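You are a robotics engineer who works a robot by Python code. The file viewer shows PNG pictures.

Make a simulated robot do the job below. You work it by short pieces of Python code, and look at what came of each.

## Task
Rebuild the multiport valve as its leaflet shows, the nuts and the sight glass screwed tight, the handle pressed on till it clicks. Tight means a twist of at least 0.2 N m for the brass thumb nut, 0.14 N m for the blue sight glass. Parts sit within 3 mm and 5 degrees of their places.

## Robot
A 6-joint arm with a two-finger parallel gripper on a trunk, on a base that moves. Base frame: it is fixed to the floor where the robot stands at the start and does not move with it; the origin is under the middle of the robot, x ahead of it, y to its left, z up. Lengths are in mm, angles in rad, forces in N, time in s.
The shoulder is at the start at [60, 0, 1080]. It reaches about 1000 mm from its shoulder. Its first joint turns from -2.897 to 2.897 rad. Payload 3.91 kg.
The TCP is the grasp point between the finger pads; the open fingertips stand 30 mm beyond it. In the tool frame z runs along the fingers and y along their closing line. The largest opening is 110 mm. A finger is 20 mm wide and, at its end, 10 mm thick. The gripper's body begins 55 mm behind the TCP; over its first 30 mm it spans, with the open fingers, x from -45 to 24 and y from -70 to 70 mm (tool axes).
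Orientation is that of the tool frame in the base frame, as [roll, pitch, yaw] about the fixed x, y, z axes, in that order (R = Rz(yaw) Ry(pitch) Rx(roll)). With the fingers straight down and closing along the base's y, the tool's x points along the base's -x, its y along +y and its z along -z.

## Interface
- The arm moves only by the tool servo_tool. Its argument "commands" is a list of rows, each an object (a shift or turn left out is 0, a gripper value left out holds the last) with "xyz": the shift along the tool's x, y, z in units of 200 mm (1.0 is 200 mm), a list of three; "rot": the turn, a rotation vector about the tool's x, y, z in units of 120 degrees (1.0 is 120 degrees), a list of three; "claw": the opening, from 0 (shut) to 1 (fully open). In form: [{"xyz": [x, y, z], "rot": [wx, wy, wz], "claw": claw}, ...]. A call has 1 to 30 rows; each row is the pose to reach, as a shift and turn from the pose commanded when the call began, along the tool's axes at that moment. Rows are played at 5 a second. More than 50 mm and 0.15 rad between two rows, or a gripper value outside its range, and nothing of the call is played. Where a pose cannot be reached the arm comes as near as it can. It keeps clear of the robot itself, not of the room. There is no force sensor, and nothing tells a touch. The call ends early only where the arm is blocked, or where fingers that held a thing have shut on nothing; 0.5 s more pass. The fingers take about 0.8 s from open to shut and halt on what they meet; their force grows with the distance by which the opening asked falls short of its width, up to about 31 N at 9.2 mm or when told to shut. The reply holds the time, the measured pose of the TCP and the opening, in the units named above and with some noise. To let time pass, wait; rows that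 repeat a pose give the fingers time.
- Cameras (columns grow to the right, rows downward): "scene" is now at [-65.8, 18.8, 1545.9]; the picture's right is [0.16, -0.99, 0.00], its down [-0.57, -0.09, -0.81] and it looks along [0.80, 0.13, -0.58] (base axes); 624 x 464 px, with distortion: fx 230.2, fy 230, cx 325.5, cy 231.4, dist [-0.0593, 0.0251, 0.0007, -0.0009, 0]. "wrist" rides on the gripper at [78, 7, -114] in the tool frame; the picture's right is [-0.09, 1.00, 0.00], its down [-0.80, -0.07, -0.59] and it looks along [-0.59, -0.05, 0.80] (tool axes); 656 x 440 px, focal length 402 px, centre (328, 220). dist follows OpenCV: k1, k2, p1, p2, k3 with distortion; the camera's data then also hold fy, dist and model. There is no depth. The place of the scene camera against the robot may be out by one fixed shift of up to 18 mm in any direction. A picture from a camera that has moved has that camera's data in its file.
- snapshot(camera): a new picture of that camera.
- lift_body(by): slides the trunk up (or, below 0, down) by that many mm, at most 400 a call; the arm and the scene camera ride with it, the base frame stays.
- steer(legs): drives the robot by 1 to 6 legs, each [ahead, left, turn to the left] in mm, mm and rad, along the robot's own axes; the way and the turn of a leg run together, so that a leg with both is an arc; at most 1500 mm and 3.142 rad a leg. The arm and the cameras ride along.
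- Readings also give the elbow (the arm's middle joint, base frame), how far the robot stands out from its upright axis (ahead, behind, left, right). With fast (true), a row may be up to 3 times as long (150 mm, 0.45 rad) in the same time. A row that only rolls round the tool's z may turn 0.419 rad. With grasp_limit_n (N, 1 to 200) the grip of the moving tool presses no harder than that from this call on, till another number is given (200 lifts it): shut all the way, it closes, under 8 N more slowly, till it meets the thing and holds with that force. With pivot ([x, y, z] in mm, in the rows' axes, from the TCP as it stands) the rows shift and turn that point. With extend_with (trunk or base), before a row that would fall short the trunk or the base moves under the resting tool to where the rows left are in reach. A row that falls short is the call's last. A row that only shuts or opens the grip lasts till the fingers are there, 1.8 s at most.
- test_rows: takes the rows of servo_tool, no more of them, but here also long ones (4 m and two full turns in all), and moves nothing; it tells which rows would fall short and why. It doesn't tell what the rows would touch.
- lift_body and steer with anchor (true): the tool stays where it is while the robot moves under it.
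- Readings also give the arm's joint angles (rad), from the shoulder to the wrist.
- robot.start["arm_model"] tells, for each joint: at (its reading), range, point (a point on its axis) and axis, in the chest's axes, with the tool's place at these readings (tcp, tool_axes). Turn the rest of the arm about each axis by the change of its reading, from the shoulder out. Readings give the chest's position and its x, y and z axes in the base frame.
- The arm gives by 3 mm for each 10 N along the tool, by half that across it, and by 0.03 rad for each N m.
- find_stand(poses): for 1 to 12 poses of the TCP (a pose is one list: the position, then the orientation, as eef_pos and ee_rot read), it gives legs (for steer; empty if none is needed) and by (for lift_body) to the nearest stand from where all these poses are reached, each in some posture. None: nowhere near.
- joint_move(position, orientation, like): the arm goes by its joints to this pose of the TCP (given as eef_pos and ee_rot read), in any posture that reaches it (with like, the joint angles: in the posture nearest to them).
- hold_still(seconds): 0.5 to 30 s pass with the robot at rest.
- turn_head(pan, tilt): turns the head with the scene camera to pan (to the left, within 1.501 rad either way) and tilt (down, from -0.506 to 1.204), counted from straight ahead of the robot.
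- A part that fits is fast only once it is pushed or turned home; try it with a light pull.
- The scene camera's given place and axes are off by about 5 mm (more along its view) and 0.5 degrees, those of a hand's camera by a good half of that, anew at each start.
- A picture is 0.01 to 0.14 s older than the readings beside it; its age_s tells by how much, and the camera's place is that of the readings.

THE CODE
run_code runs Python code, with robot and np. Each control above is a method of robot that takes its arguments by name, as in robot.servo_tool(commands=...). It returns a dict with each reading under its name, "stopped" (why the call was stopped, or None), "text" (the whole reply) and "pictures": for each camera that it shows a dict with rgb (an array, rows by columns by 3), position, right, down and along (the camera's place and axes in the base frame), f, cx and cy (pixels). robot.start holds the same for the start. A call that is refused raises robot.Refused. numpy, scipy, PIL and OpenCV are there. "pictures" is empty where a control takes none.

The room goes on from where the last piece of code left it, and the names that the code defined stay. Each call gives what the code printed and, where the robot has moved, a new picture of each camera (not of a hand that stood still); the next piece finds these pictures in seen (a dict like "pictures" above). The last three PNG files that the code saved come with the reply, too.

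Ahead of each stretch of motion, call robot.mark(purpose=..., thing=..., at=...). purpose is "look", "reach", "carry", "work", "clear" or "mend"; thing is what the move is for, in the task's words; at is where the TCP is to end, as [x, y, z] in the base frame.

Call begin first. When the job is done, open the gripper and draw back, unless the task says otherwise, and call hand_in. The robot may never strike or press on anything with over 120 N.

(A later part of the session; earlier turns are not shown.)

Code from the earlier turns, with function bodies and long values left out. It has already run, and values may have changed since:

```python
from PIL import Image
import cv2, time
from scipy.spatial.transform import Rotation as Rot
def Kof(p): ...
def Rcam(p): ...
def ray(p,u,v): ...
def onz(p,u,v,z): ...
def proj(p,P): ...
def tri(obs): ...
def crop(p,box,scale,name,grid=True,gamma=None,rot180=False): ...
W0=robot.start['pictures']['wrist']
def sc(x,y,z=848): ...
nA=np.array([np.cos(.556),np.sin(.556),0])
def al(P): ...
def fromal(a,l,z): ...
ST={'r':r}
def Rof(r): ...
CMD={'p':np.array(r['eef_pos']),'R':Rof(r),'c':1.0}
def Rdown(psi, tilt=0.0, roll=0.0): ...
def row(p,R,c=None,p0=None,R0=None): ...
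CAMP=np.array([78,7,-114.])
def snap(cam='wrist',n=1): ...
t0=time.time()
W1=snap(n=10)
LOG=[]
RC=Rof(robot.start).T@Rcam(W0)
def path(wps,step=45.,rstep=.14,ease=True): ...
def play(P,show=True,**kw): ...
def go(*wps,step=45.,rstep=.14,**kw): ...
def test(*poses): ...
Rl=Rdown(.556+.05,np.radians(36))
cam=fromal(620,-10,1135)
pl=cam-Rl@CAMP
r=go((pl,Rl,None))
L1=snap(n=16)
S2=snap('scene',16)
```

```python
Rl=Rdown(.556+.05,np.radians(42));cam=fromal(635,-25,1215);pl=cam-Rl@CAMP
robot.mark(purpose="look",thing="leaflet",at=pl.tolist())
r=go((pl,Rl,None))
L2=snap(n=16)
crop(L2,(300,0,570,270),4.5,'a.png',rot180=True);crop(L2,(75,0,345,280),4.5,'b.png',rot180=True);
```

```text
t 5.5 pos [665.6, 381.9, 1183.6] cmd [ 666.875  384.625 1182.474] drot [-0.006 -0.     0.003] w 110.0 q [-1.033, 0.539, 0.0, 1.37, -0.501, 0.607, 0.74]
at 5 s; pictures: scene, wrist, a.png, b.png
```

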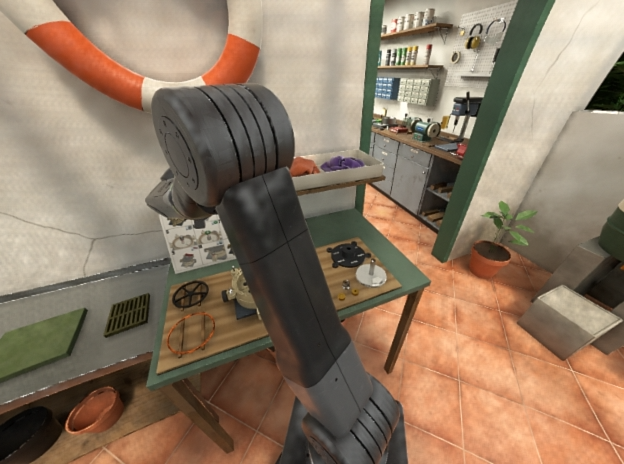

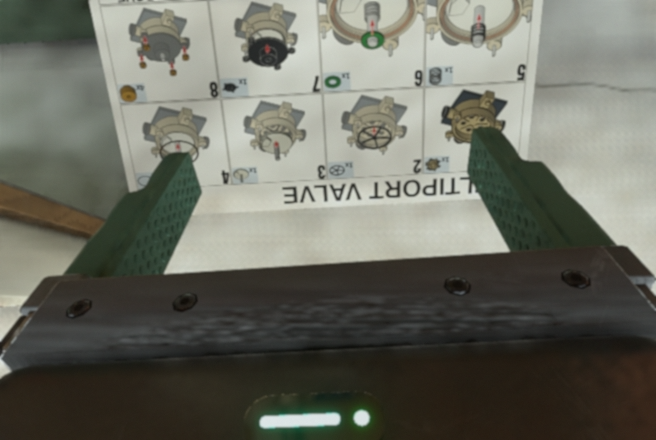

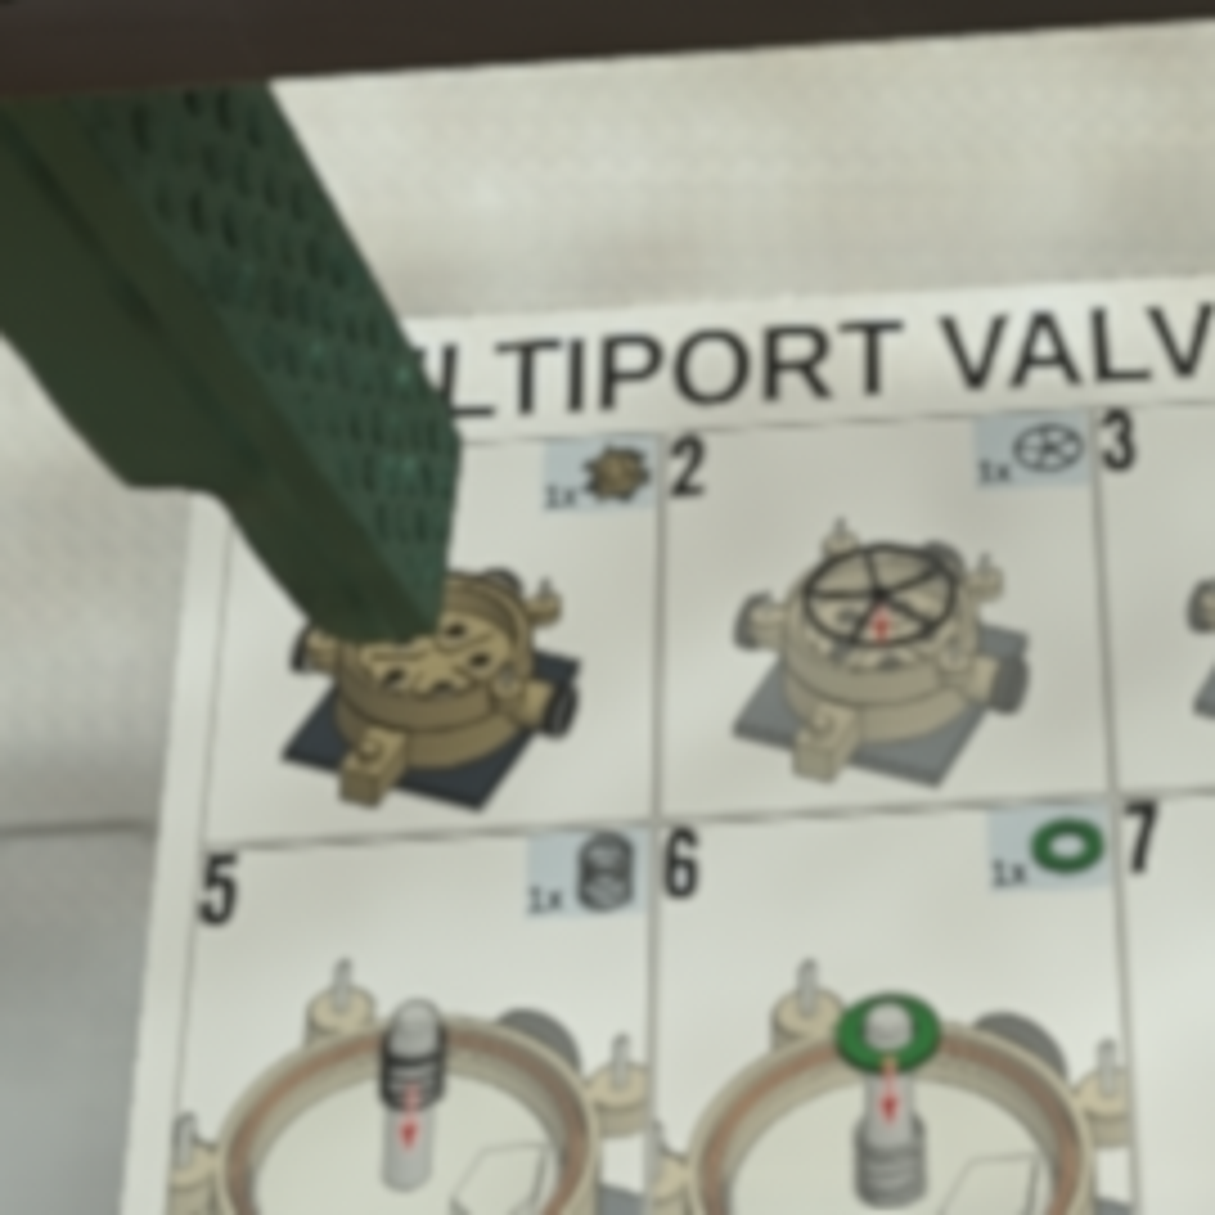

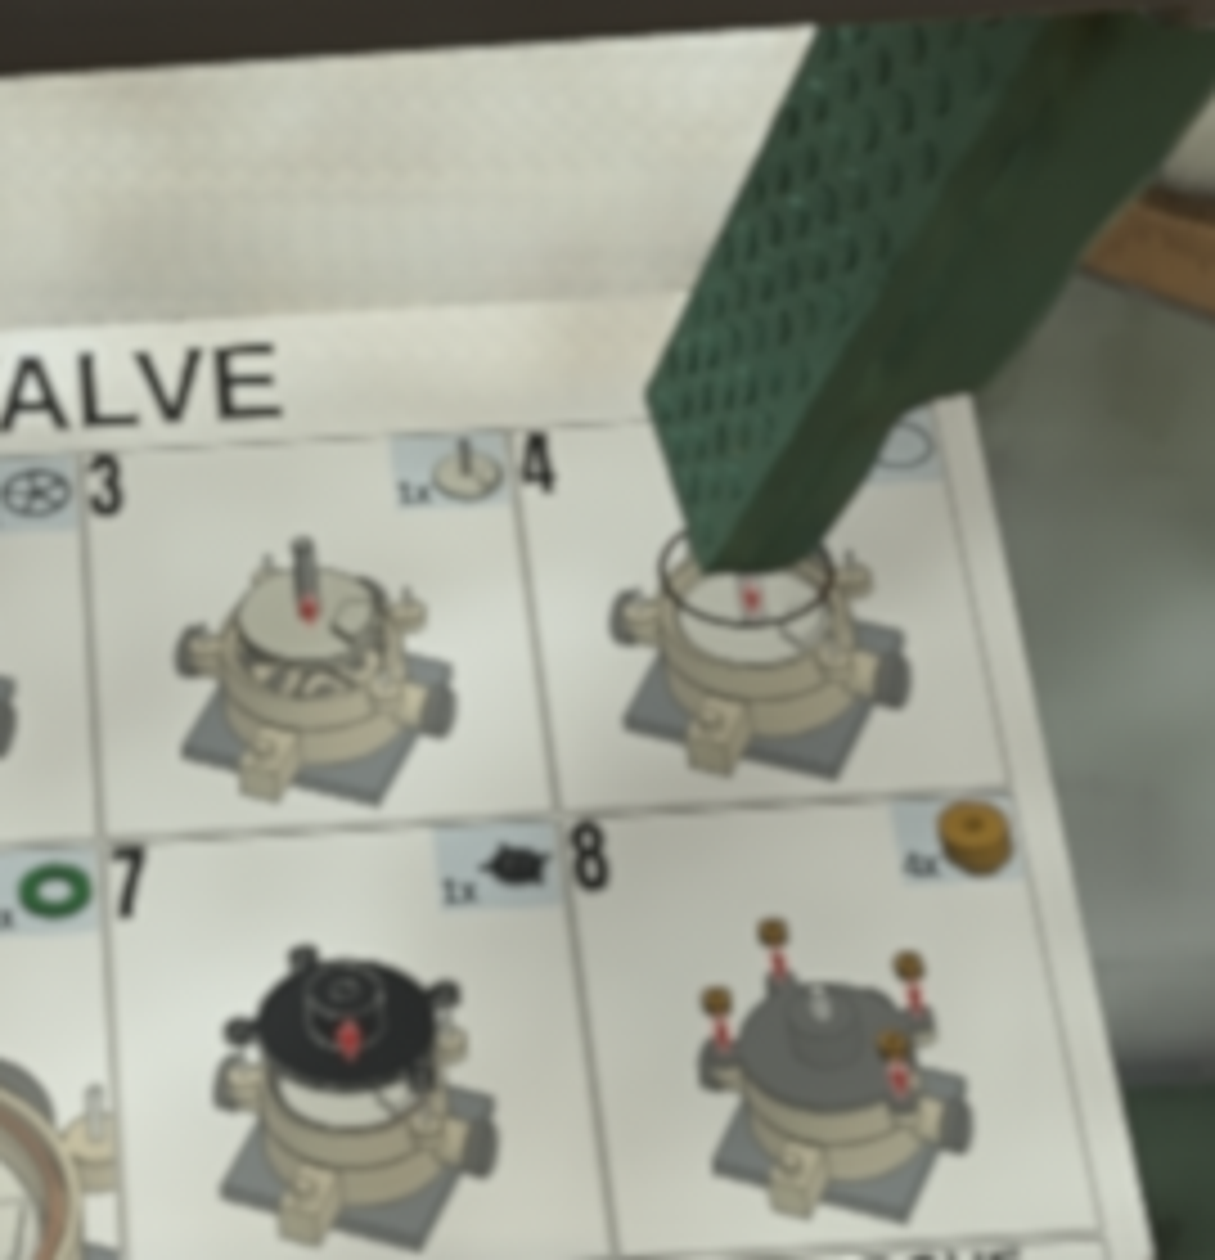

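```python
def ortho(p,c,half,name,scale=None,ang=0.,gamma=None,draw=None,gst=10):
    """top view of plane z=c[2]; image up = heading ang, image right = to the right of it; labels are offsets from c"""
    scale=scale or 500/half;n=int(2*half*scale)
    up=np.array([np.cos(ang),np.sin(ang),0]);rt=np.array([up[1],-up[0],0])
    g=(np.arange(n)-n/2)/scale;X,Y=np.meshgrid(g,-g)
    P=np.array(c,float)+X.reshape(-1,1)*rt+Y.reshape(-1,1)*up
    if p.get('dist') is None:
        cc=(P-np.array(p['position']))@Rcam(p);uv=cc[:,:2]/cc[:,2:]*p['f']+[p['cx'],p['cy']]
    else: uv=proj(p,P)
    uv=uv.reshape(n,n,2).astype(np.float32)
    a=cv2.remap(p.get('f32',p['rgb']).astype(np.float32),uv[...,0],uv[...,1],cv2.INTER_CUBIC).clip(0,255)
    if gamma: a=255*(a/255)**gamma
    a=a.astype(np.uint8)
    for k in range(-int(half//gst)*gst,int(half)+1,gst):
        q=int(n/2+k*scale);cv2.line(a,(q,0),(q,8),(255,255,0),1);cv2.putText(a,str(k),(q-10,20),0,.38,(255,255,0),1)
        q=int(n/2-k*scale);cv2.line(a,(0,q),(8,q),(255,255,0),1);cv2.putText(a,str(k),(10,q+4),0,.38,(255,255,0),1)
    cv2.drawMarker(a,(n//2,n//2),(0,255,255),0,14,1)
    if draw is not None:
        for Q in draw:
            Q=np.atleast_2d(Q)-np.array(c)
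            for q in Q: cv2.circle(a,(int(n/2+q@rt*scale),int(n/2-q@up*scale)),1,(255,0,255),-1)
    Image.fromarray(a).save(name);return a
ortho(W1,[568,486,876],90,'a.png',gamma=.7);ortho(W1,[632,244,900],130,'b.png');
for W,(r,cp,cR) in ((L1,LOG[0]),(L2,LOG[1])):
    print(Rof(r).T@(W['position']-r['eef_pos']),cR.T@(W['position']-cp),Rot.from_matrix(cR.T@Rcam(W)@RC.T).as_rotvec(),Rot.from_matrix(Rof(r).T@Rcam(W)@RC.T).as_rotvec())
```

```text
[  78.763    7.402 -114.903] [  79.418    5.471 -115.277] [ 0.007  0.005 -0.003] [ 0.004 -0.002 -0.003]
[  78.412    6.882 -114.37 ] [  79.283    5.1   -117.174] [ 0.006  0.004 -0.005] [0.004 0.001 0.001]
at 5 s; pictures: a.png, b.png
```

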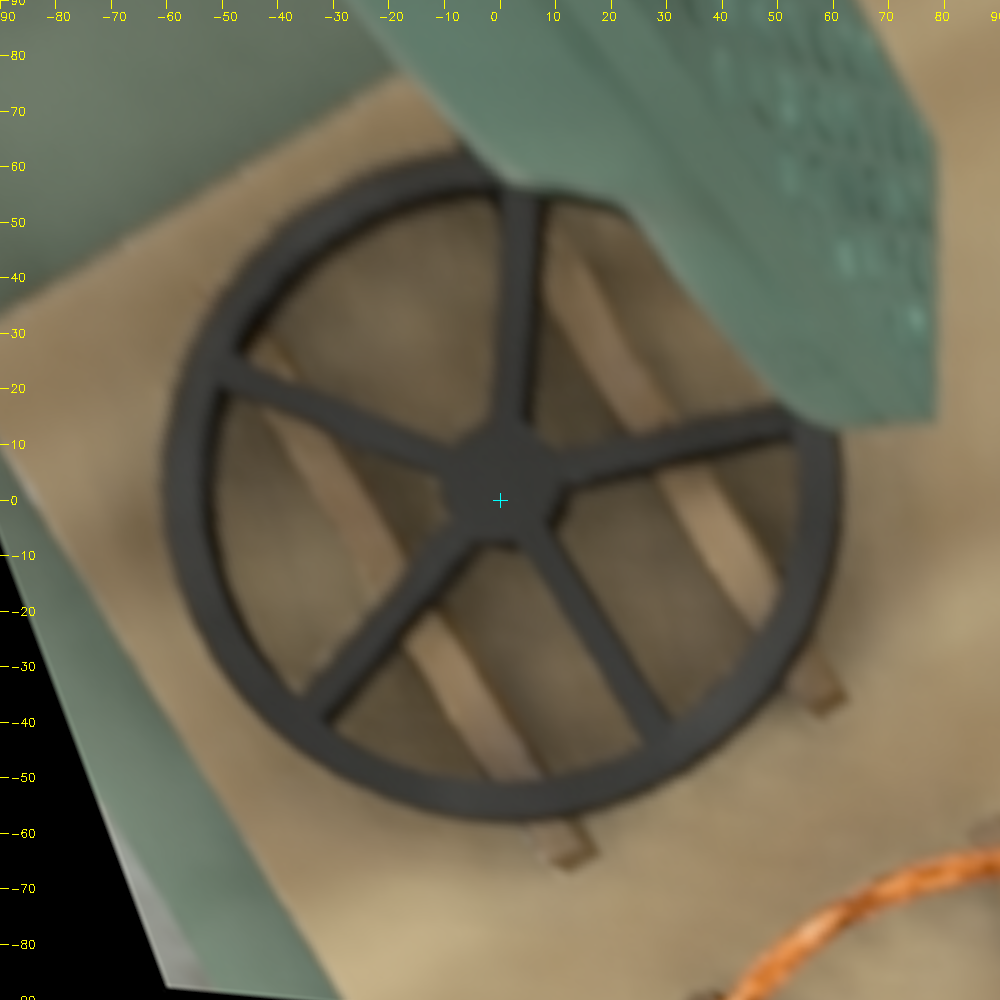

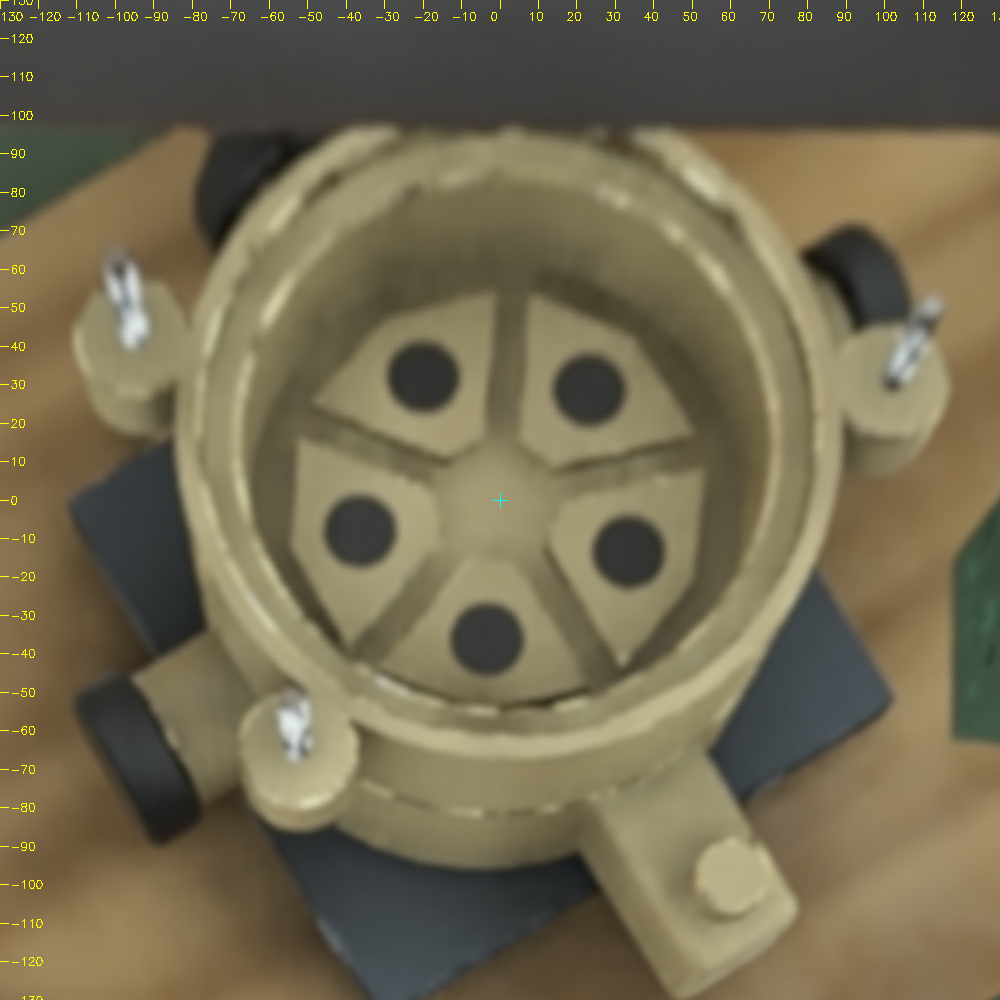

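```python
PAIRS=[(W0,robot.start),(W1,ST and {'eef_pos':[483.0,271.2,1142.3],'ee_rot':[-3.139,0.001,3.136]}),(L1,LOG[0][0]),(L2,LOG[1][0])]
def refit():
    global RC,CAMP
    RC=Rot.from_matrix([Rof(r).T@Rcam(W) for W,r in PAIRS]).mean().as_matrix()
    CAMP=np.mean([(Rcam(W)@RC.T).T@(np.array(W['position'])-r['eef_pos']) for W,r in PAIRS],0)
def tool(W):
    g=W.get('given',W);R=Rcam(g)@RC.T;return np.array(g['position'])-R@CAMP,R
def look(n=10):
    W=snap(n=n);PAIRS.append((dict((k,W[k]) for k in('position','right','down','along')),ST['r']));refit()
    W['w']=ST['r']['gripper_width'];W['q']=ST['r']['joint angles']
    p,R=tool(W);print('tool',p,'-cmd',p-CMD['p'],'drot',Rot.from_matrix(R@CMD['R'].T).as_rotvec());ST['W']=W;return W
def sync(W=None):
    # take the measured pose as the name of the commanded pose (only in free air)
    CMD['p'],CMD['R']=tool(W or ST['W'])
refit();sync(L2)
PS=.556
sp=np.array([570.5,485.5,876]);g=sp-27*nA
robot.mark(purpose="reach",thing="spider gasket",at=[g[0],g[1],904])
go(([g[0],g[1],1010],Rdown(PS),24/110))
W2=look()
```

```text
t 7.2 pos [547.4, 470.9, 1011.1] cmd [ 547.567  471.25  1010.   ] drot [0.006 0.    0.003] w 23.7 q [-1.182, 0.942, 0.0, 0.934, 0.003, 1.257, 0.618]
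tool [ 547.228  470.379 1010.832] -cmd [-0.339 -0.871  0.832] drot [0.007 0.    0.003]
at 7 s; pictures: scene, wrist
```

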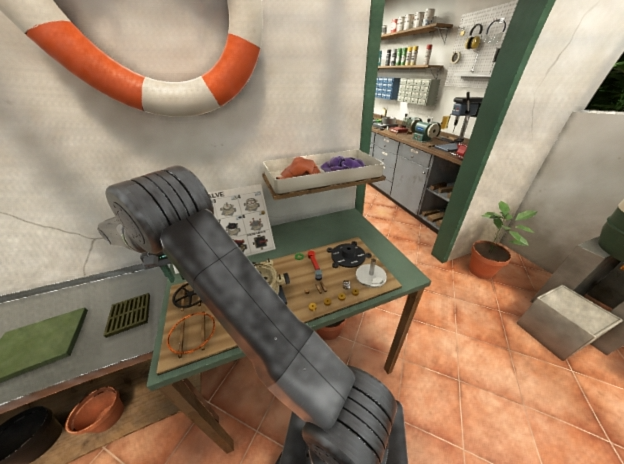

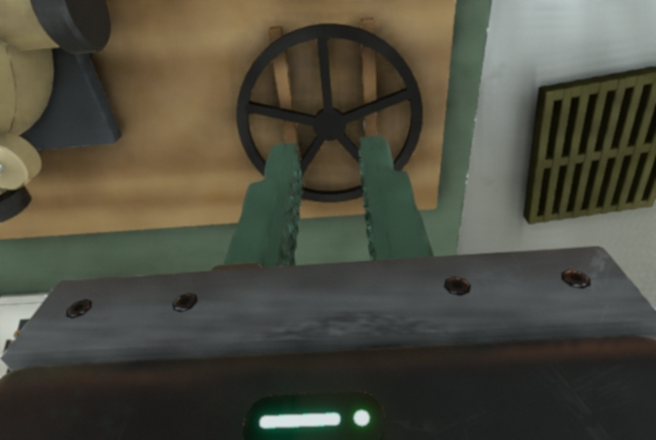

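```python
S3=snap('scene',16)
crop(W2,(225,10,445,280),4.5,'a.png',gamma=.6)
a=crop(W1,(130,135,230,280),6,'b.png',gamma=.7);b=crop(L2,(450,115,550,260),6,'b.png',gamma=.7);a=crop(L2,(130,135,230,280),6,'b.png',gamma=.7)
Image.fromarray(np.hstack([a,b])).save('b.png')
crop(S3,(255,230,405,325),9,'c.png')
TC=dict(position=CAMP,right=RC[:,0],down=RC[:,1],along=RC[:,2],f=W2['f'],cx=328.,cy=220.)
for w in (110,23.7):
    for s in (-1,1):
        print(w,s,proj(TC,[[10,s*w/2,30],[-10,s*w/2,30],[10,s*(w/2+10),30],[10,s*w/2,0],[-10,s*w/2,0]]).round(1).tolist())
print(tri([(W2,329.5,123.5),(W1,555,109)]),tri([(W2,438,209),(W1,652,124)]),tri([(W2,121,132),(W1,423,185)]))
```

```text
110 -1 [[188.1, 152.8], [201.9, 195.0], [163.5, 154.8], [163.2, 193.7], [181.3, 239.5]]
110 1 [[469.1, 129.6], [463.3, 175.0], [495.7, 127.5], [495.5, 168.1], [486.5, 217.9]]
23.7 -1 [[295.9, 143.9], [302.3, 187.3], [270.6, 146.0], [290.1, 183.9], [298.1, 231.3]]
23.7 1 [[356.4, 138.9], [358.7, 183.0], [382.2, 136.8], [361.7, 178.4], [363.9, 226.6]]
(array([569.115, 484.021, 878.449]), [0.84, 0.84]) (array([605.155, 602.768, 854.06 ]), [0.12, 0.12]) (array([644.736, 362.239, 870.788]), [2.61, 2.61])
at 7 s; pictures: a.png, b.png, c.png
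```

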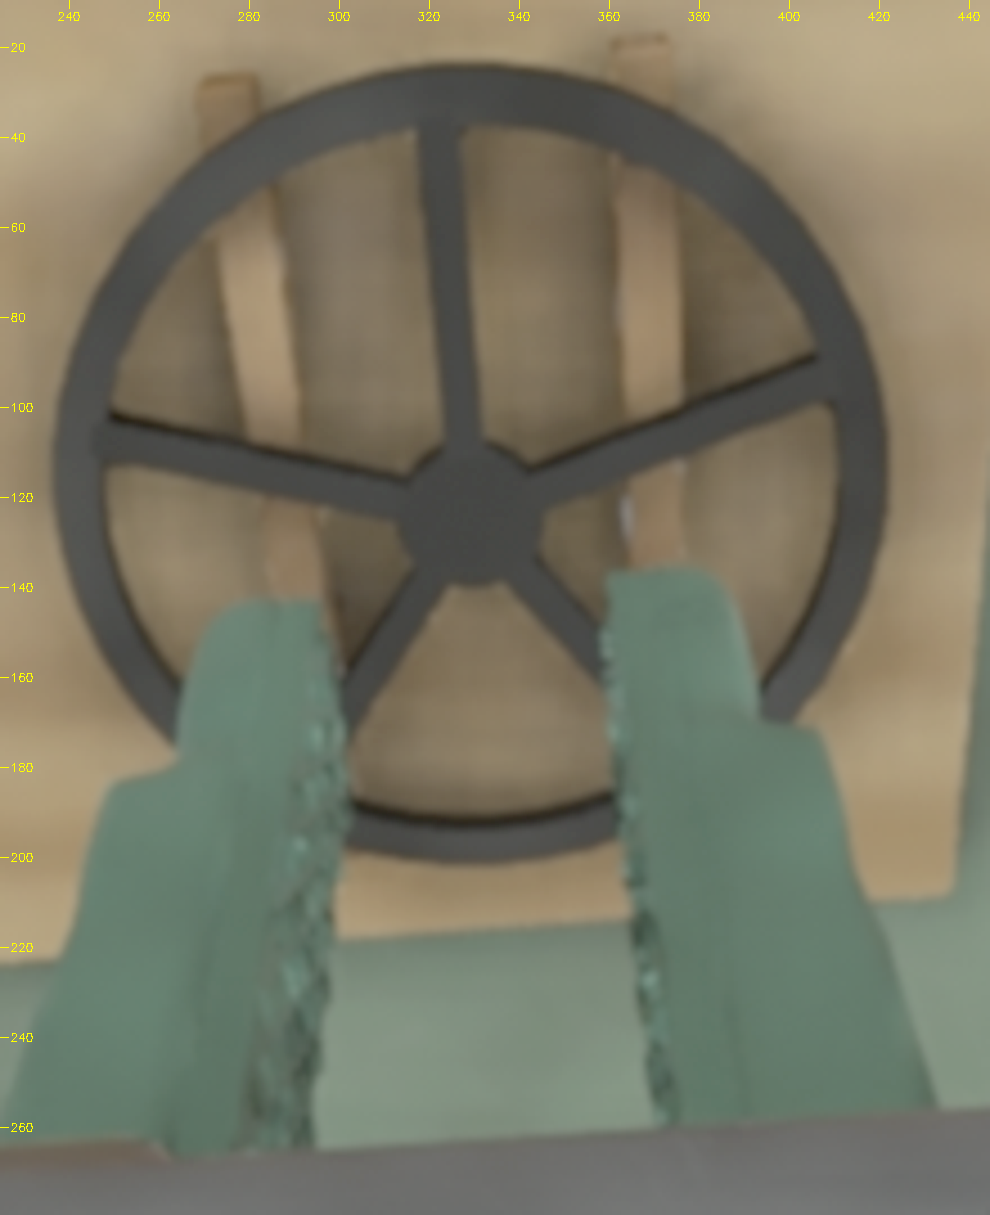

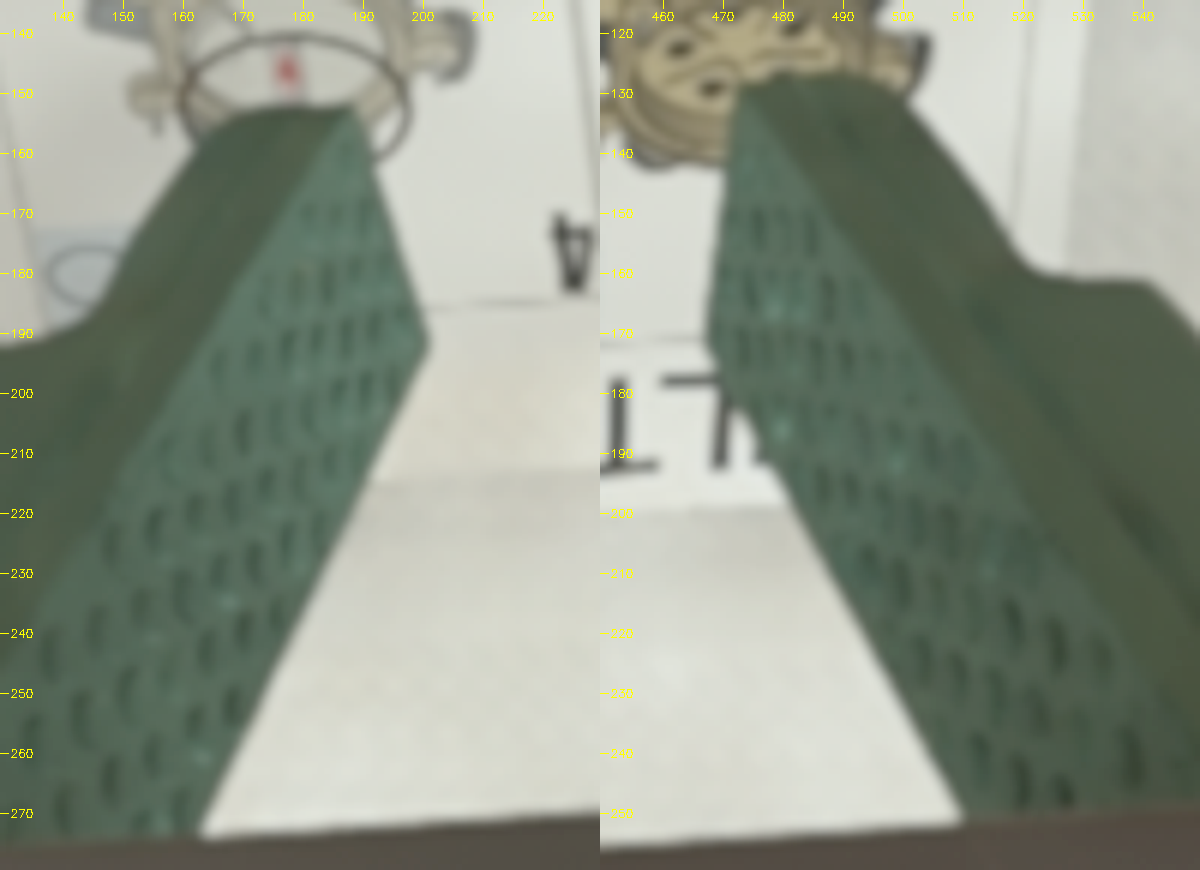

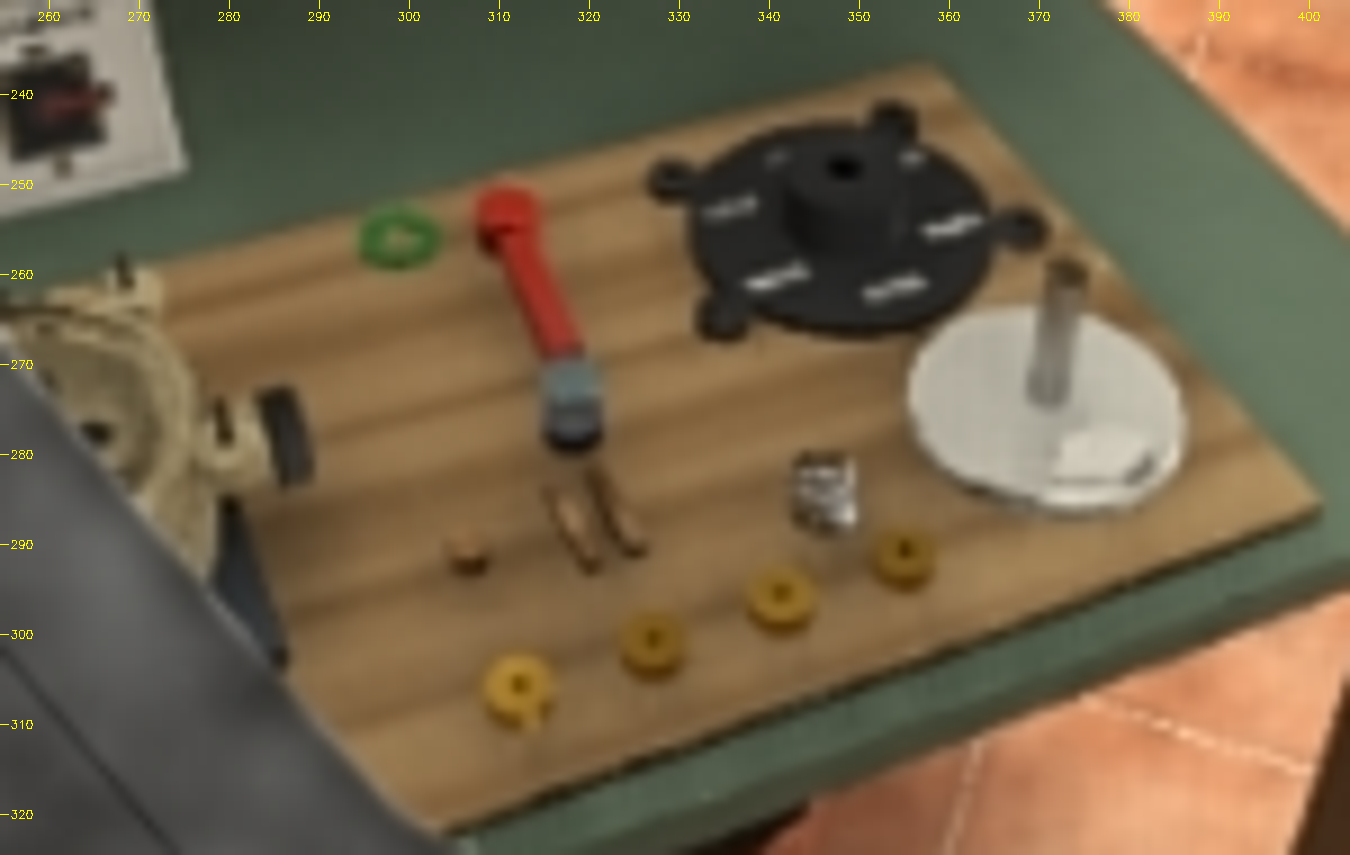

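```python
from scipy.optimize import least_squares
from scipy.ndimage import map_coordinates, gaussian_filter1d
HE=np.zeros(6)   # hand-eye correction: shift (mm) and turn (rad) in the camera's own axes
def cam(W,he=None):
    he=HE if he is None else he
    R=Rcam(W);return np.array(W['position'])+R@he[:3],R@Rot.from_rotvec(he[3:6]).as_matrix()
def pj(W,P,he=None):
    o,R=cam(W,he);c=(np.atleast_2d(P)-o)@R;return c[:,:2]/c[:,2:]*W['f']+[327.5,219.5]
def cor(W):
    o,R=cam(W);d=dict(W);d.update(position=o,right=R[:,0],down=R[:,1],along=R[:,2],cx=327.5,cy=219.5,given=W);return d
def intool(W):
    d=dict(W);d.update(position=CAMP.copy(),right=RC[:,0],down=RC[:,1],along=RC[:,2]);return d
def fmask(w,grow=3):
    m=np.zeros((440,656),np.uint8);T=intool(W2)
    for s in (-1,1):
        for (z0,t0),(z1,t1) in (((30,10),(6,10)),((6,15),(-55,20))):
            pts=[[x,s*(w/2+y),z] for x in(-10,10) for z,t in((z0,t0),(z1,t1)) for y in(0,t)]
            cv2.fillConvexPoly(m,cv2.convexHull((pj(T,pts,np.zeros(6))+[2.3,-1.3]).astype(np.int32)),1)
    cv2.fillPoly(m,[np.array([[0,315],[55,277],[605,243],[655,245],[655,439],[0,439]])],1)
    return cv2.dilate(m,np.ones((2*grow+1,2*grow+1),np.uint8))>0
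def edges(W,P,N,pol,rng=4,ch=None,mask=True,thr=1.5):
    """P: 3D points, N: 3D tangents; pol: +1 if the picture gets brighter toward the normal side (right of the tangent seen from above), 0 any"""
    img=W.get('f32',W['rgb']).astype(float);img=img.mean(2) if ch is None else img@np.array(ch,float)
    uv=pj(W,P);t=pj(W,P+N*.1)-uv;t/=np.linalg.norm(t,axis=1)[:,None];n=np.c_[-t[:,1],t[:,0]]
    s=np.arange(-rng-1,rng+1.01,.25);prof=0
    for k in(-1,0,1):
        q=uv[:,None]+s[None,:,None]*n[:,None]+k*t[:,None];prof=prof+map_coordinates(img,[q[...,1],q[...,0]],order=3,mode='nearest')/3
    g=gaussian_filter1d(prof,2,axis=1,order=1)*4;pol=np.broadcast_to(pol,len(P))[:,None]
    g=np.where(pol==0,abs(g),g*pol);g[:,:4]=0;g[:,-4:]=0
    i=g.argmax(1).clip(1,len(s)-2);k=np.arange(len(P));a,b,c=g[k,i-1],g[k,i],g[k,i+1]
    off=s[i]+.25*.5*(a-c)/np.minimum(a-2*b+c,-1e-9);e=uv+off[:,None]*n
    ok=(b>thr)&(abs(off)<rng-.3)&(e[:,0]>3)&(e[:,0]<652)&(e[:,1]>3)&(e[:,1]<436)
    if mask is not False:
        m=fmask(W.get('w',110)) if mask is True else mask
        for q in(e,uv): ok&=~m[q[:,1].clip(0,439).astype(int),q[:,0].clip(0,655).astype(int)]
    return e,n,ok
def circ(c,r,z,th):
    th=np.asarray(th);return np.c_[c[0]+r*np.cos(th),c[1]+r*np.sin(th),np.broadcast_to(z,th.shape)],np.c_[-np.sin(th),np.cos(th),0*th]
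def sil(P,T,o,h):
    # vertical wall of height h under the outline (outward = right of the tangent): use the lower edge where the wall faces the camera
    n=np.c_[T[:,1],-T[:,0]];f=((o[:2]-P[:,:2])*n).sum(1)>0;P=P.copy();P[f,2]-=h;return P
FITS={}
def fit(name,model,x0,views,sig=None,rngs=(6,3,2),ch=None,thr=1.5,show=None,masks=None,gamma=.7):
    x0=np.array(x0,float);x=x0.copy();sig=np.full(len(x),1e3) if sig is None else np.array(sig,float)
    for rg in rngs:
        E=[edges(W,*model(x,cam(W)[0],W),rng=rg,ch=ch,thr=thr,mask=True if masks is None else masks[i]) for i,W in enumerate(views)]
        def res(x,he=None,E=E):
            return np.concatenate([(((pj(W,model(x,cam(W)[0],W)[0],he)-e)*n).sum(1))[ok] for W,(e,n,ok) in zip(views,E)])
        s=least_squares(lambda x:np.r_[res(x),(x-x0)/sig*.3],x,loss='soft_l1',f_scale=.3,x_scale='jac');x=s.x
    rr=res(x);print(name,x,'n',[int(e[2].sum()) for e in E],'med',np.median(abs(rr)).round(2),'rms',rr.std().round(2))
    FITS[name]=dict(x=x,res=res,x0=x0,sig=sig,model=model,views=views)
    if show:
        ims=[]
        for W,(e,n,ok) in zip(views,E):
            uv=pj(W,model(x,cam(W)[0],W)[0]);lo=np.maximum(uv.min(0)-12,0).astype(int);hi=np.minimum(uv.max(0)+12,[656,290]).astype(int)
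            sc_=min(1400/len(views)/(hi-lo)[0],800/(hi-lo)[1]);a=crop(W,(*lo,*hi),sc_,show,gamma=gamma)
            for q in uv: cv2.circle(a,tuple(((q-lo+.5)*sc_).astype(int).tolist()),1,(255,0,255),-1)
            for q in e[ok]: cv2.circle(a,tuple(((q-lo+.5)*sc_).astype(int).tolist()),1,(0,255,0),-1)
            ims.append(a)
        H=max(a.shape[0] for a in ims);Image.fromarray(np.hstack([np.pad(a,((0,H-a.shape[0]),(0,0),(0,0))) for a in ims])).save(show)
    return x
def m_spider(x,o,W=None):
    cx,cy,z,a,Ro,Ri,w,h=x;th=np.radians(np.arange(0,360,4.))
    P,T=circ((cx,cy),Ro,z,th);Ps=[P];Ts=[T]
    for k in range(5):
        b=a+k*2*np.pi/5;P,T=circ((cx,cy),Ri,z,b+np.radians(np.arange(10,63,4.)));Ps.append(P);Ts.append(-T)
        d=np.array([np.cos(b),np.sin(b),0]);l=np.array([-d[1],d[0],0]);s=np.arange(16,49,3.)[:,None]
        for sg in(-1,1): Ps.append([cx,cy,z]+s*d+sg*w/2*l);Ts.append(np.tile(-sg*d,(len(s),1)))
    P=np.vstack(Ps);T=np.vstack(Ts);return sil(P,T,o,h),T,1
W1['w']=110
FING=[(110,[10,-1,30],(188.7,151.5)),(110,[-10,-1,30],(201.7,191.5)),(110,[10,1,30],(472.5,128)),(110,[-10,1,30],(466.5,172)),(24,[10,-1,30],(296.5,142.7)),(24,[10,1,30],(359.5,136.5))]
def fres(he):
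    T=intool(W2);return np.concatenate([(pj(T,[[p[0]*.96,p[1]*w/2,p[2]]],he)[0]-uv)/[.7,1.2] for w,p,uv in FING])
HE=least_squares(lambda he:np.r_[fres(he),he[:3]/2.,he[3:]/.004],np.zeros(6)).x;print(HE,fres(HE))
xs=fit('spider',m_spider,[569,484,878,PS+np.pi,61,54,6,4],[W1,W2],show='a.png')
```

```text
[-0.804  0.418  1.744 -0.001 -0.    -0.001] [-0.221 -0.361  0.295  0.527 -0.075 -0.142  0.047 -0.03   0.736 -0.426 -0.805  0.517]
spider [573.482 484.995 876.29    3.696  60.323  53.656   5.566   5.297] n [221, 215] med 0.27 rms 0.45
at 7 s; pictures: a.png
```

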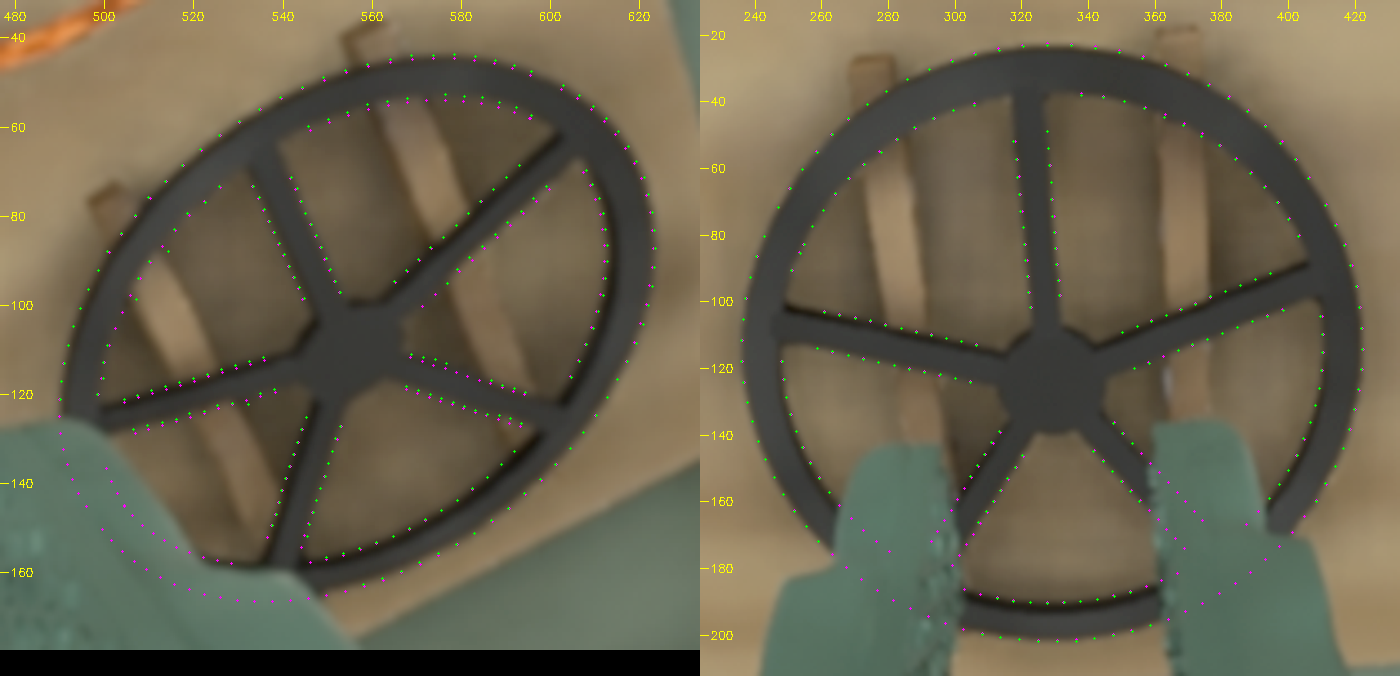

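```python
sync(W2);PS=xs[3]-np.pi
g=np.array([xs[0],xs[1],0])+27*np.array([np.cos(xs[3]),np.sin(xs[3]),0])
go(([g[0],g[1],925],Rdown(PS),20/110))
W3=look()
xs=fit('spider',m_spider,xs,[W1,W2,W3]);x2=fit('tmp',m_spider,xs,[W2,W3],show='a.png')
```

```text
t 8.2 pos [552.0, 472.3, 924.1] cmd [550.53  470.774 925.   ] drot [ 0.     0.005 -0.006] w 19.8 q [-1.175, 1.059, 0.0, 0.969, 0.003, 1.115, 0.618]
tool [552.047 470.558 924.356] -cmd [ 1.517 -0.217 -0.644] drot [-0.002  0.004 -0.005]
spider [573.412 484.761 876.679   3.697  60.243  53.724   5.48    5.623] n [220, 217, 91] med 0.39 rms 0.77
tmp [575.956 485.523 871.059   3.695  61.847  55.001   5.553   5.671] n [217, 148] med 0.53 rms 0.78
at 8 s; pictures: scene, wrist, a.png
```

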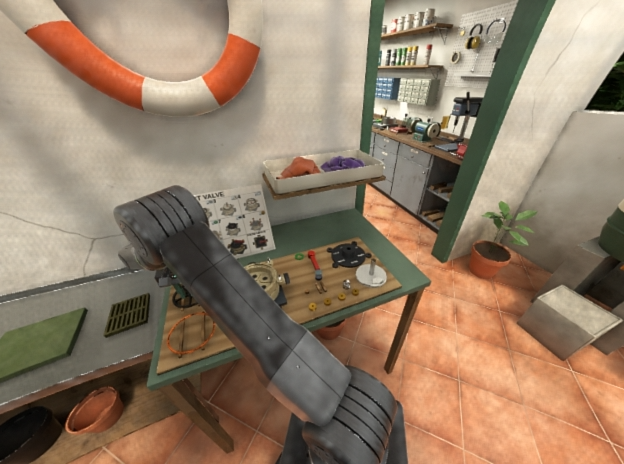

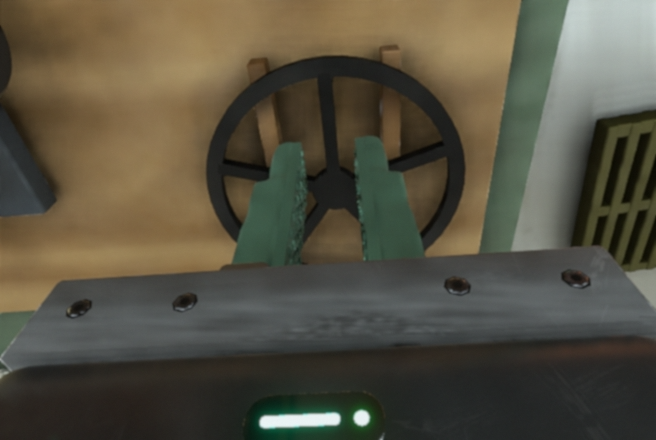

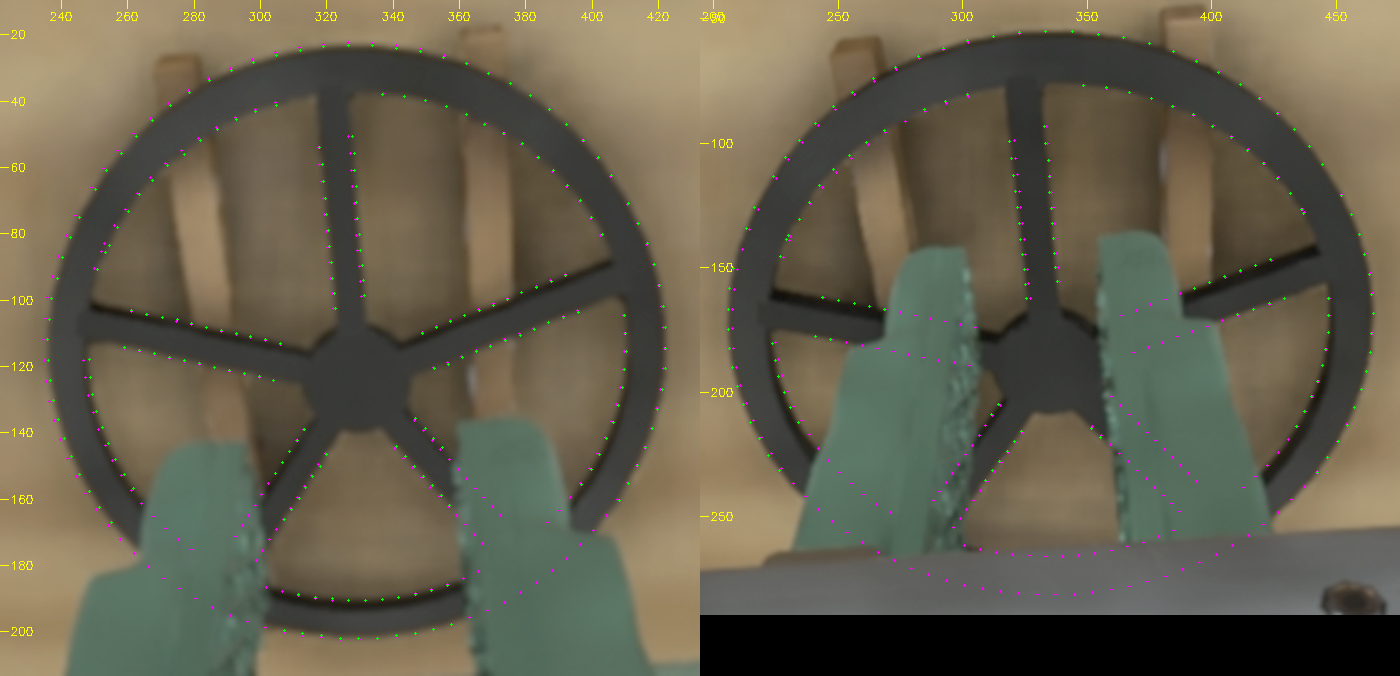

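```python
for W in (W1,W2,W3):
    x=xs.copy();x[2]=875
    x=fit('tmp',m_spider,x,[W],sig=[1e3,1e3,1e-3,1,1e3,1e3,1e3,1e3],rngs=(7,4,2,2))
am=robot.start['arm_model']
def fk(q):
    R=np.eye(3);t=np.zeros(3)
    for qi,a0,p,ax in zip(q,am['at'],am['point'],am['axis']):
        ax=np.array(ax);n=np.linalg.norm(ax)
        if n<.5: continue
        Ri=Rot.from_rotvec(ax/n*(qi-a0)).as_matrix();p=np.array(p)
        t=t+R@(p-Ri@p);R=R@Ri
    return R@np.array(am['tcp'])+t,R@np.array(am['tool_axes']).T
for (r,cp,cR),W in zip(LOG,(L1,L2,W2,W3)):
    p,R=fk(r['joint angles']);C=np.array(r['chest axes']).T;p=C@p+r['chest position'];R=C@R
    pt,Rt=tool(W)
    print(p-pt,np.array(r['eef_pos'])-pt,Rot.from_matrix(R@Rt.T).as_rotvec()*1000,Rot.from_matrix(Rof(r)@Rt.T).as_rotvec()*1000,r['chest position'],r['chest axes'],r['robot x, y, heading'])
print(W3['position'],seen['wrist']['position'],snap()['position'])
```

```text
tmp [573.393 485.728 875.      3.698  60.604  53.996   5.657   5.075] n [221] med 0.12 rms 0.25
tmp [574.115 485.174 875.      3.695  60.578  53.858   5.633   5.204] n [216] med 0.11 rms 0.17
tmp [573.995 483.955 875.      3.696  60.666  53.858   5.71    5.098] n [147] med 0.13 rms 0.22
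[-1.537 -1.733  1.464] [ 1.169 -0.353 -0.587] [ 1.188  1.589 -0.19 ] [-0.097  2.832 -0.647] [178.0, -103.6, 1081.5] [[1.0, -0.0053, -0.0005], [0.0053, 1.0, -0.0015], [0.0005, 0.0015, 1.0]] [181.4, -104.2, -0.009]
[-1.664 -1.038  2.705] [0.323 0.099 0.074] [ 1.136 -0.715  2.645] [-0.022 -0.727  2.472] [178.1, -103.7, 1081.4] [[1.0, -0.0053, -0.0005], [0.0053, 1.0, -0.0014], [0.0005, 0.0014, 1.0]] [181.4, -104.2, -0.009]
[-0.402 -0.389  1.63 ] [0.184 0.172 0.315] [ 0.665 -0.716 -0.639] [-1.234  0.163  0.078] [178.5, -102.0, 1080.5] [[1.0, -0.0053, -0.0004], [0.0053, 1.0, -0.002], [0.0004, 0.002, 1.0]] [181.4, -104.2, -0.009]
[-0.213  0.118  0.876] [-0.047  1.742 -0.256] [ 0.729 -1.047  0.454] [ 1.989  0.385 -1.456] [178.5, -101.8, 1080.5] [[1.0, -0.0053, -0.0005], [0.0053, 1.0, -0.0021], [0.0005, 0.0021, 1.0]] [181.4, -104.2, -0.009]
[ 482.5  435.4 1038.9] [ 482.5  435.4 1038.9] [ 482.5  435.4 1038.9]
at 8 s; pictures: none, as the robot has not moved
```

```python
xs=x.copy();sync(W3)
g=np.array([xs[0],xs[1],0])+26*np.array([np.cos(xs[3]),np.sin(xs[3]),0])
go(([g[0],g[1],901.6],Rdown(PS),None,12))
W4=look()
x4=fit('tmp',m_spider,xs,[W4],sig=[1e3,1e3,1e3,1,1e-3,1e-3,1e-3,1e-3],rngs=(7,4,2,2))
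p,R=tool(W4);print('spider in tool',R.T@(x4[:3]-p))
```

```text
t 9.1 pos [554.0, 472.6, 902.7] cmd [551.884 470.275 901.6  ] drot [-0.001 -0.003  0.004] w 19.8 q [-1.178, 1.089, 0.0, 0.972, -0.005, 1.075, 0.616]
tool [552.422 471.809 903.511] -cmd [0.537 1.534 1.911] drot [-0.001 -0.005  0.005]
tmp [573.566 483.36  875.649   3.697  60.666  53.858   5.71    5.098] n [136] med 0.17 rms 0.26
spider in tool [-23.951  -1.352  27.952]
at 9 s; pictures: scene, wrist
```

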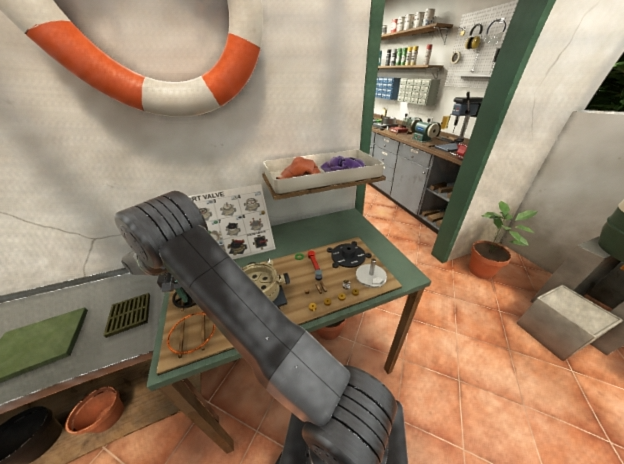

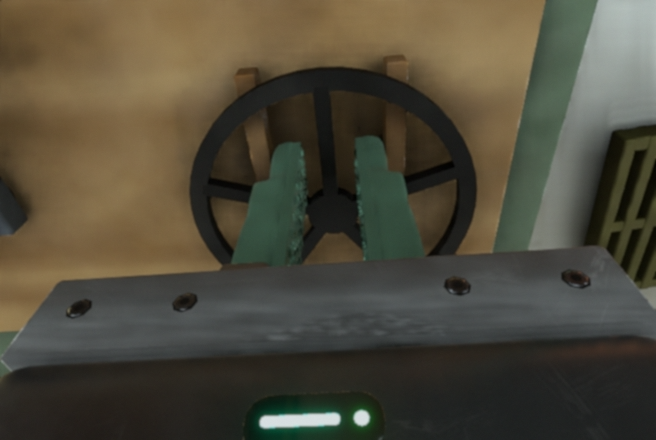

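```python
def H(p,R): M=np.eye(4);M[:3,:3]=R;M[:3,3]=p;return M
inv=np.linalg.inv
allp=PAIRS;sy={}
for n_,W,k in(('L2',L2,4),('W2',W2,5),('W3',W3,6)):
    PAIRS=allp[:k];refit();sy[n_]=H(*tool(W))
PAIRS=allp;refit()
G3=sy['W3']@inv(H(W3['cp'],W3['cR']));G2=G3@sy['W2']@inv(H(W2['cp'],W2['cR']));G1=G2@sy['L2']@inv(H(L2['cp'],L2['cR']))
W1['cp']=np.array([482.361,272.279,1141.1]);W1['cR']=Rdown(-0.0054)
VIEWS=[W1,L1,L2,W2,W3,W4]
for W,G in zip(VIEWS,(G1,G1,G1,G2,G3,np.eye(4))):
    M=G@H(W['cp'],W['cR']);W['cp'],W['cR']=M[:3,3],M[:3,:3]
def errs(x,W):
    c=np.array([550,400,950.]);Rg=Rot.from_rotvec(x[3:]).as_matrix();p,R=tool(W)
    return np.r_[p-(Rg@(W['cp']-c)+c+x[:3]),Rot.from_matrix(R@(Rg@W['cR']).T).as_rotvec()*1000]
def relabel():
    x=least_squares(lambda x:np.concatenate([errs(x,W)/[1,1,1,4,4,4] for W in VIEWS]),np.zeros(6),x_scale=[1,1,1,.004,.004,.004],loss='soft_l1').x
    c=np.array([550,400,950.]);Rg=Rot.from_rotvec(x[3:]).as_matrix()
    for W in VIEWS: W['cp']=Rg@(W['cp']-c)+c+x[:3];W['cR']=Rg@W['cR']
    CMD['p']=Rg@(CMD['p']-c)+c+x[:3];CMD['R']=Rg@CMD['R'];print('relabel',x)
relabel()
for W in VIEWS: print(errs(np.zeros(6),W))
def ascmd(W):
    d=dict(W);R=W['cR']@RC;d.update(position=W['cp']+W['cR']@CAMP,right=R[:,0],down=R[:,1],along=R[:,2]);return d
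for f in (lambda W:W,ascmd):
    for W in (W1,W2,W3,W4): fit('tmp',m_spider,xs,[f(W)],sig=[1e3,1e3,1e3,1,1e-3,1e-3,1e-3,1e-3],rngs=(7,4,2,2))
print(CMD)
```

```text
relabel [-0.145  1.787  0.149 -0.002 -0.004  0.002]
[ 0.653  3.38  -1.546  0.788  0.461 -1.047]
[-0.065  1.097 -1.068 -3.549  0.982 -2.062]
[-0.969  0.118  0.465 -2.809 -0.113 -0.443]
[-1.119 -1.388  0.449  4.339 -0.191  2.018]
[ 0.459 -1.609 -0.148  2.067  4.092 -2.356]
[ 0.646 -0.156  1.901  1.007 -1.002  3.365]
tmp [573.382 485.717 875.05    3.698  60.666  53.858   5.71    5.098] n [221] med 0.17 rms 0.25
tmp [574.205 485.222 874.717   3.695  60.666  53.858   5.71    5.098] n [215] med 0.12 rms 0.17
tmp [573.995 483.955 875.      3.696  60.666  53.858   5.71    5.098] n [147] med 0.13 rms 0.22
tmp [573.566 483.36  875.649   3.697  60.666  53.858   5.71    5.098] n [136] med 0.17 rms 0.26
tmp [572.657 482.256 876.4     3.699  60.666  53.858   5.71    5.098] n [221] med 0.16 rms 0.25
tmp [575.354 485.95  874.134   3.694  60.666  53.858   5.71    5.098] n [215] med 0.1 rms 0.16
tmp [573.7   485.475 875.215   3.698  60.666  53.858   5.71    5.098] n [147] med 0.11 rms 0.2
tmp [572.941 483.422 873.708   3.694  60.666  53.858   5.71    5.098] n [137] med 0.18 rms 0.29
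{'p': array([551.776, 471.965, 901.61 ]), 'R': array([[-0.849, -0.528,  0.004],
       [-0.528,  0.849, -0.002],
       [-0.002, -0.004, -1.   ]]), 'c': 0.18181818181818182}
at 9 s; pictures: none, as the robot has not moved
```

```python
_look=look
def look(n=10):
    W=_look(n);VIEWS.append(W);return W
p=CMD['p']+CMD['R']@np.array([0,-1.2,1.2])
go((p,Rdown(PS),None),(None,None,0.))
BC=np.array([632,244.])
robot.mark(purpose="carry",thing="spider gasket",at=[BC[0]-24*nA[0],BC[1]-24*nA[1],930])
go((p+[0,0,20],None,None,20),(p+[4,-14,60],None,None))
W5=look()
def m_rigid(model,shape):
    # x: position (3) and rotation vector (3) of a part whose model sits at the origin
    def m(x,o,W=None):
        R=Rot.from_rotvec([x[3],x[4],0]).as_matrix()@Rot.from_euler('z',x[5]).as_matrix()
        P,T,pol=model(shape,R.T@(o-x[:3]),W);return P@R.T+x[:3],T@R.T,pol
    return m
SPS=np.r_[0,0,0,0,xs[4:]]
p,R=tool(W5);x5=fit('tmp',m_rigid(m_spider,SPS),np.r_[p+R@[-24,0,26.5],0,0,xs[3]],[W5],rngs=(8,4,2,2),show='a.png')
print('in tool',R.T@(x5[:3]-p),'tilt',x5[3:5])
```

```text
t 10.0 pos [552.8, 472.5, 900.7] cmd [552.415 470.944 900.414] drot [-0.001 -0.003  0.004] w 4.6 q [-1.176, 1.094, 0.0, 0.97, -0.005, 1.073, 0.616]
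t 11.0 pos [559.4, 457.0, 960.9] cmd [556.415 456.944 960.414] drot [-0.002 -0.001  0.004] w 4.6 q [-1.161, 0.99, 0.0, 0.995, -0.005, 1.155, 0.6]
tool [558.291 458.457 960.876] -cmd [1.877 1.512 0.462] drot [-0.001 -0.004  0.003]
tmp [578.583 470.707 935.163   0.005   0.002   3.703] n [138] med 0.15 rms 0.22
in tool [-23.632  -0.275  25.777] tilt [0.005 0.002]
at 11 s; pictures: scene, wrist, a.png
```

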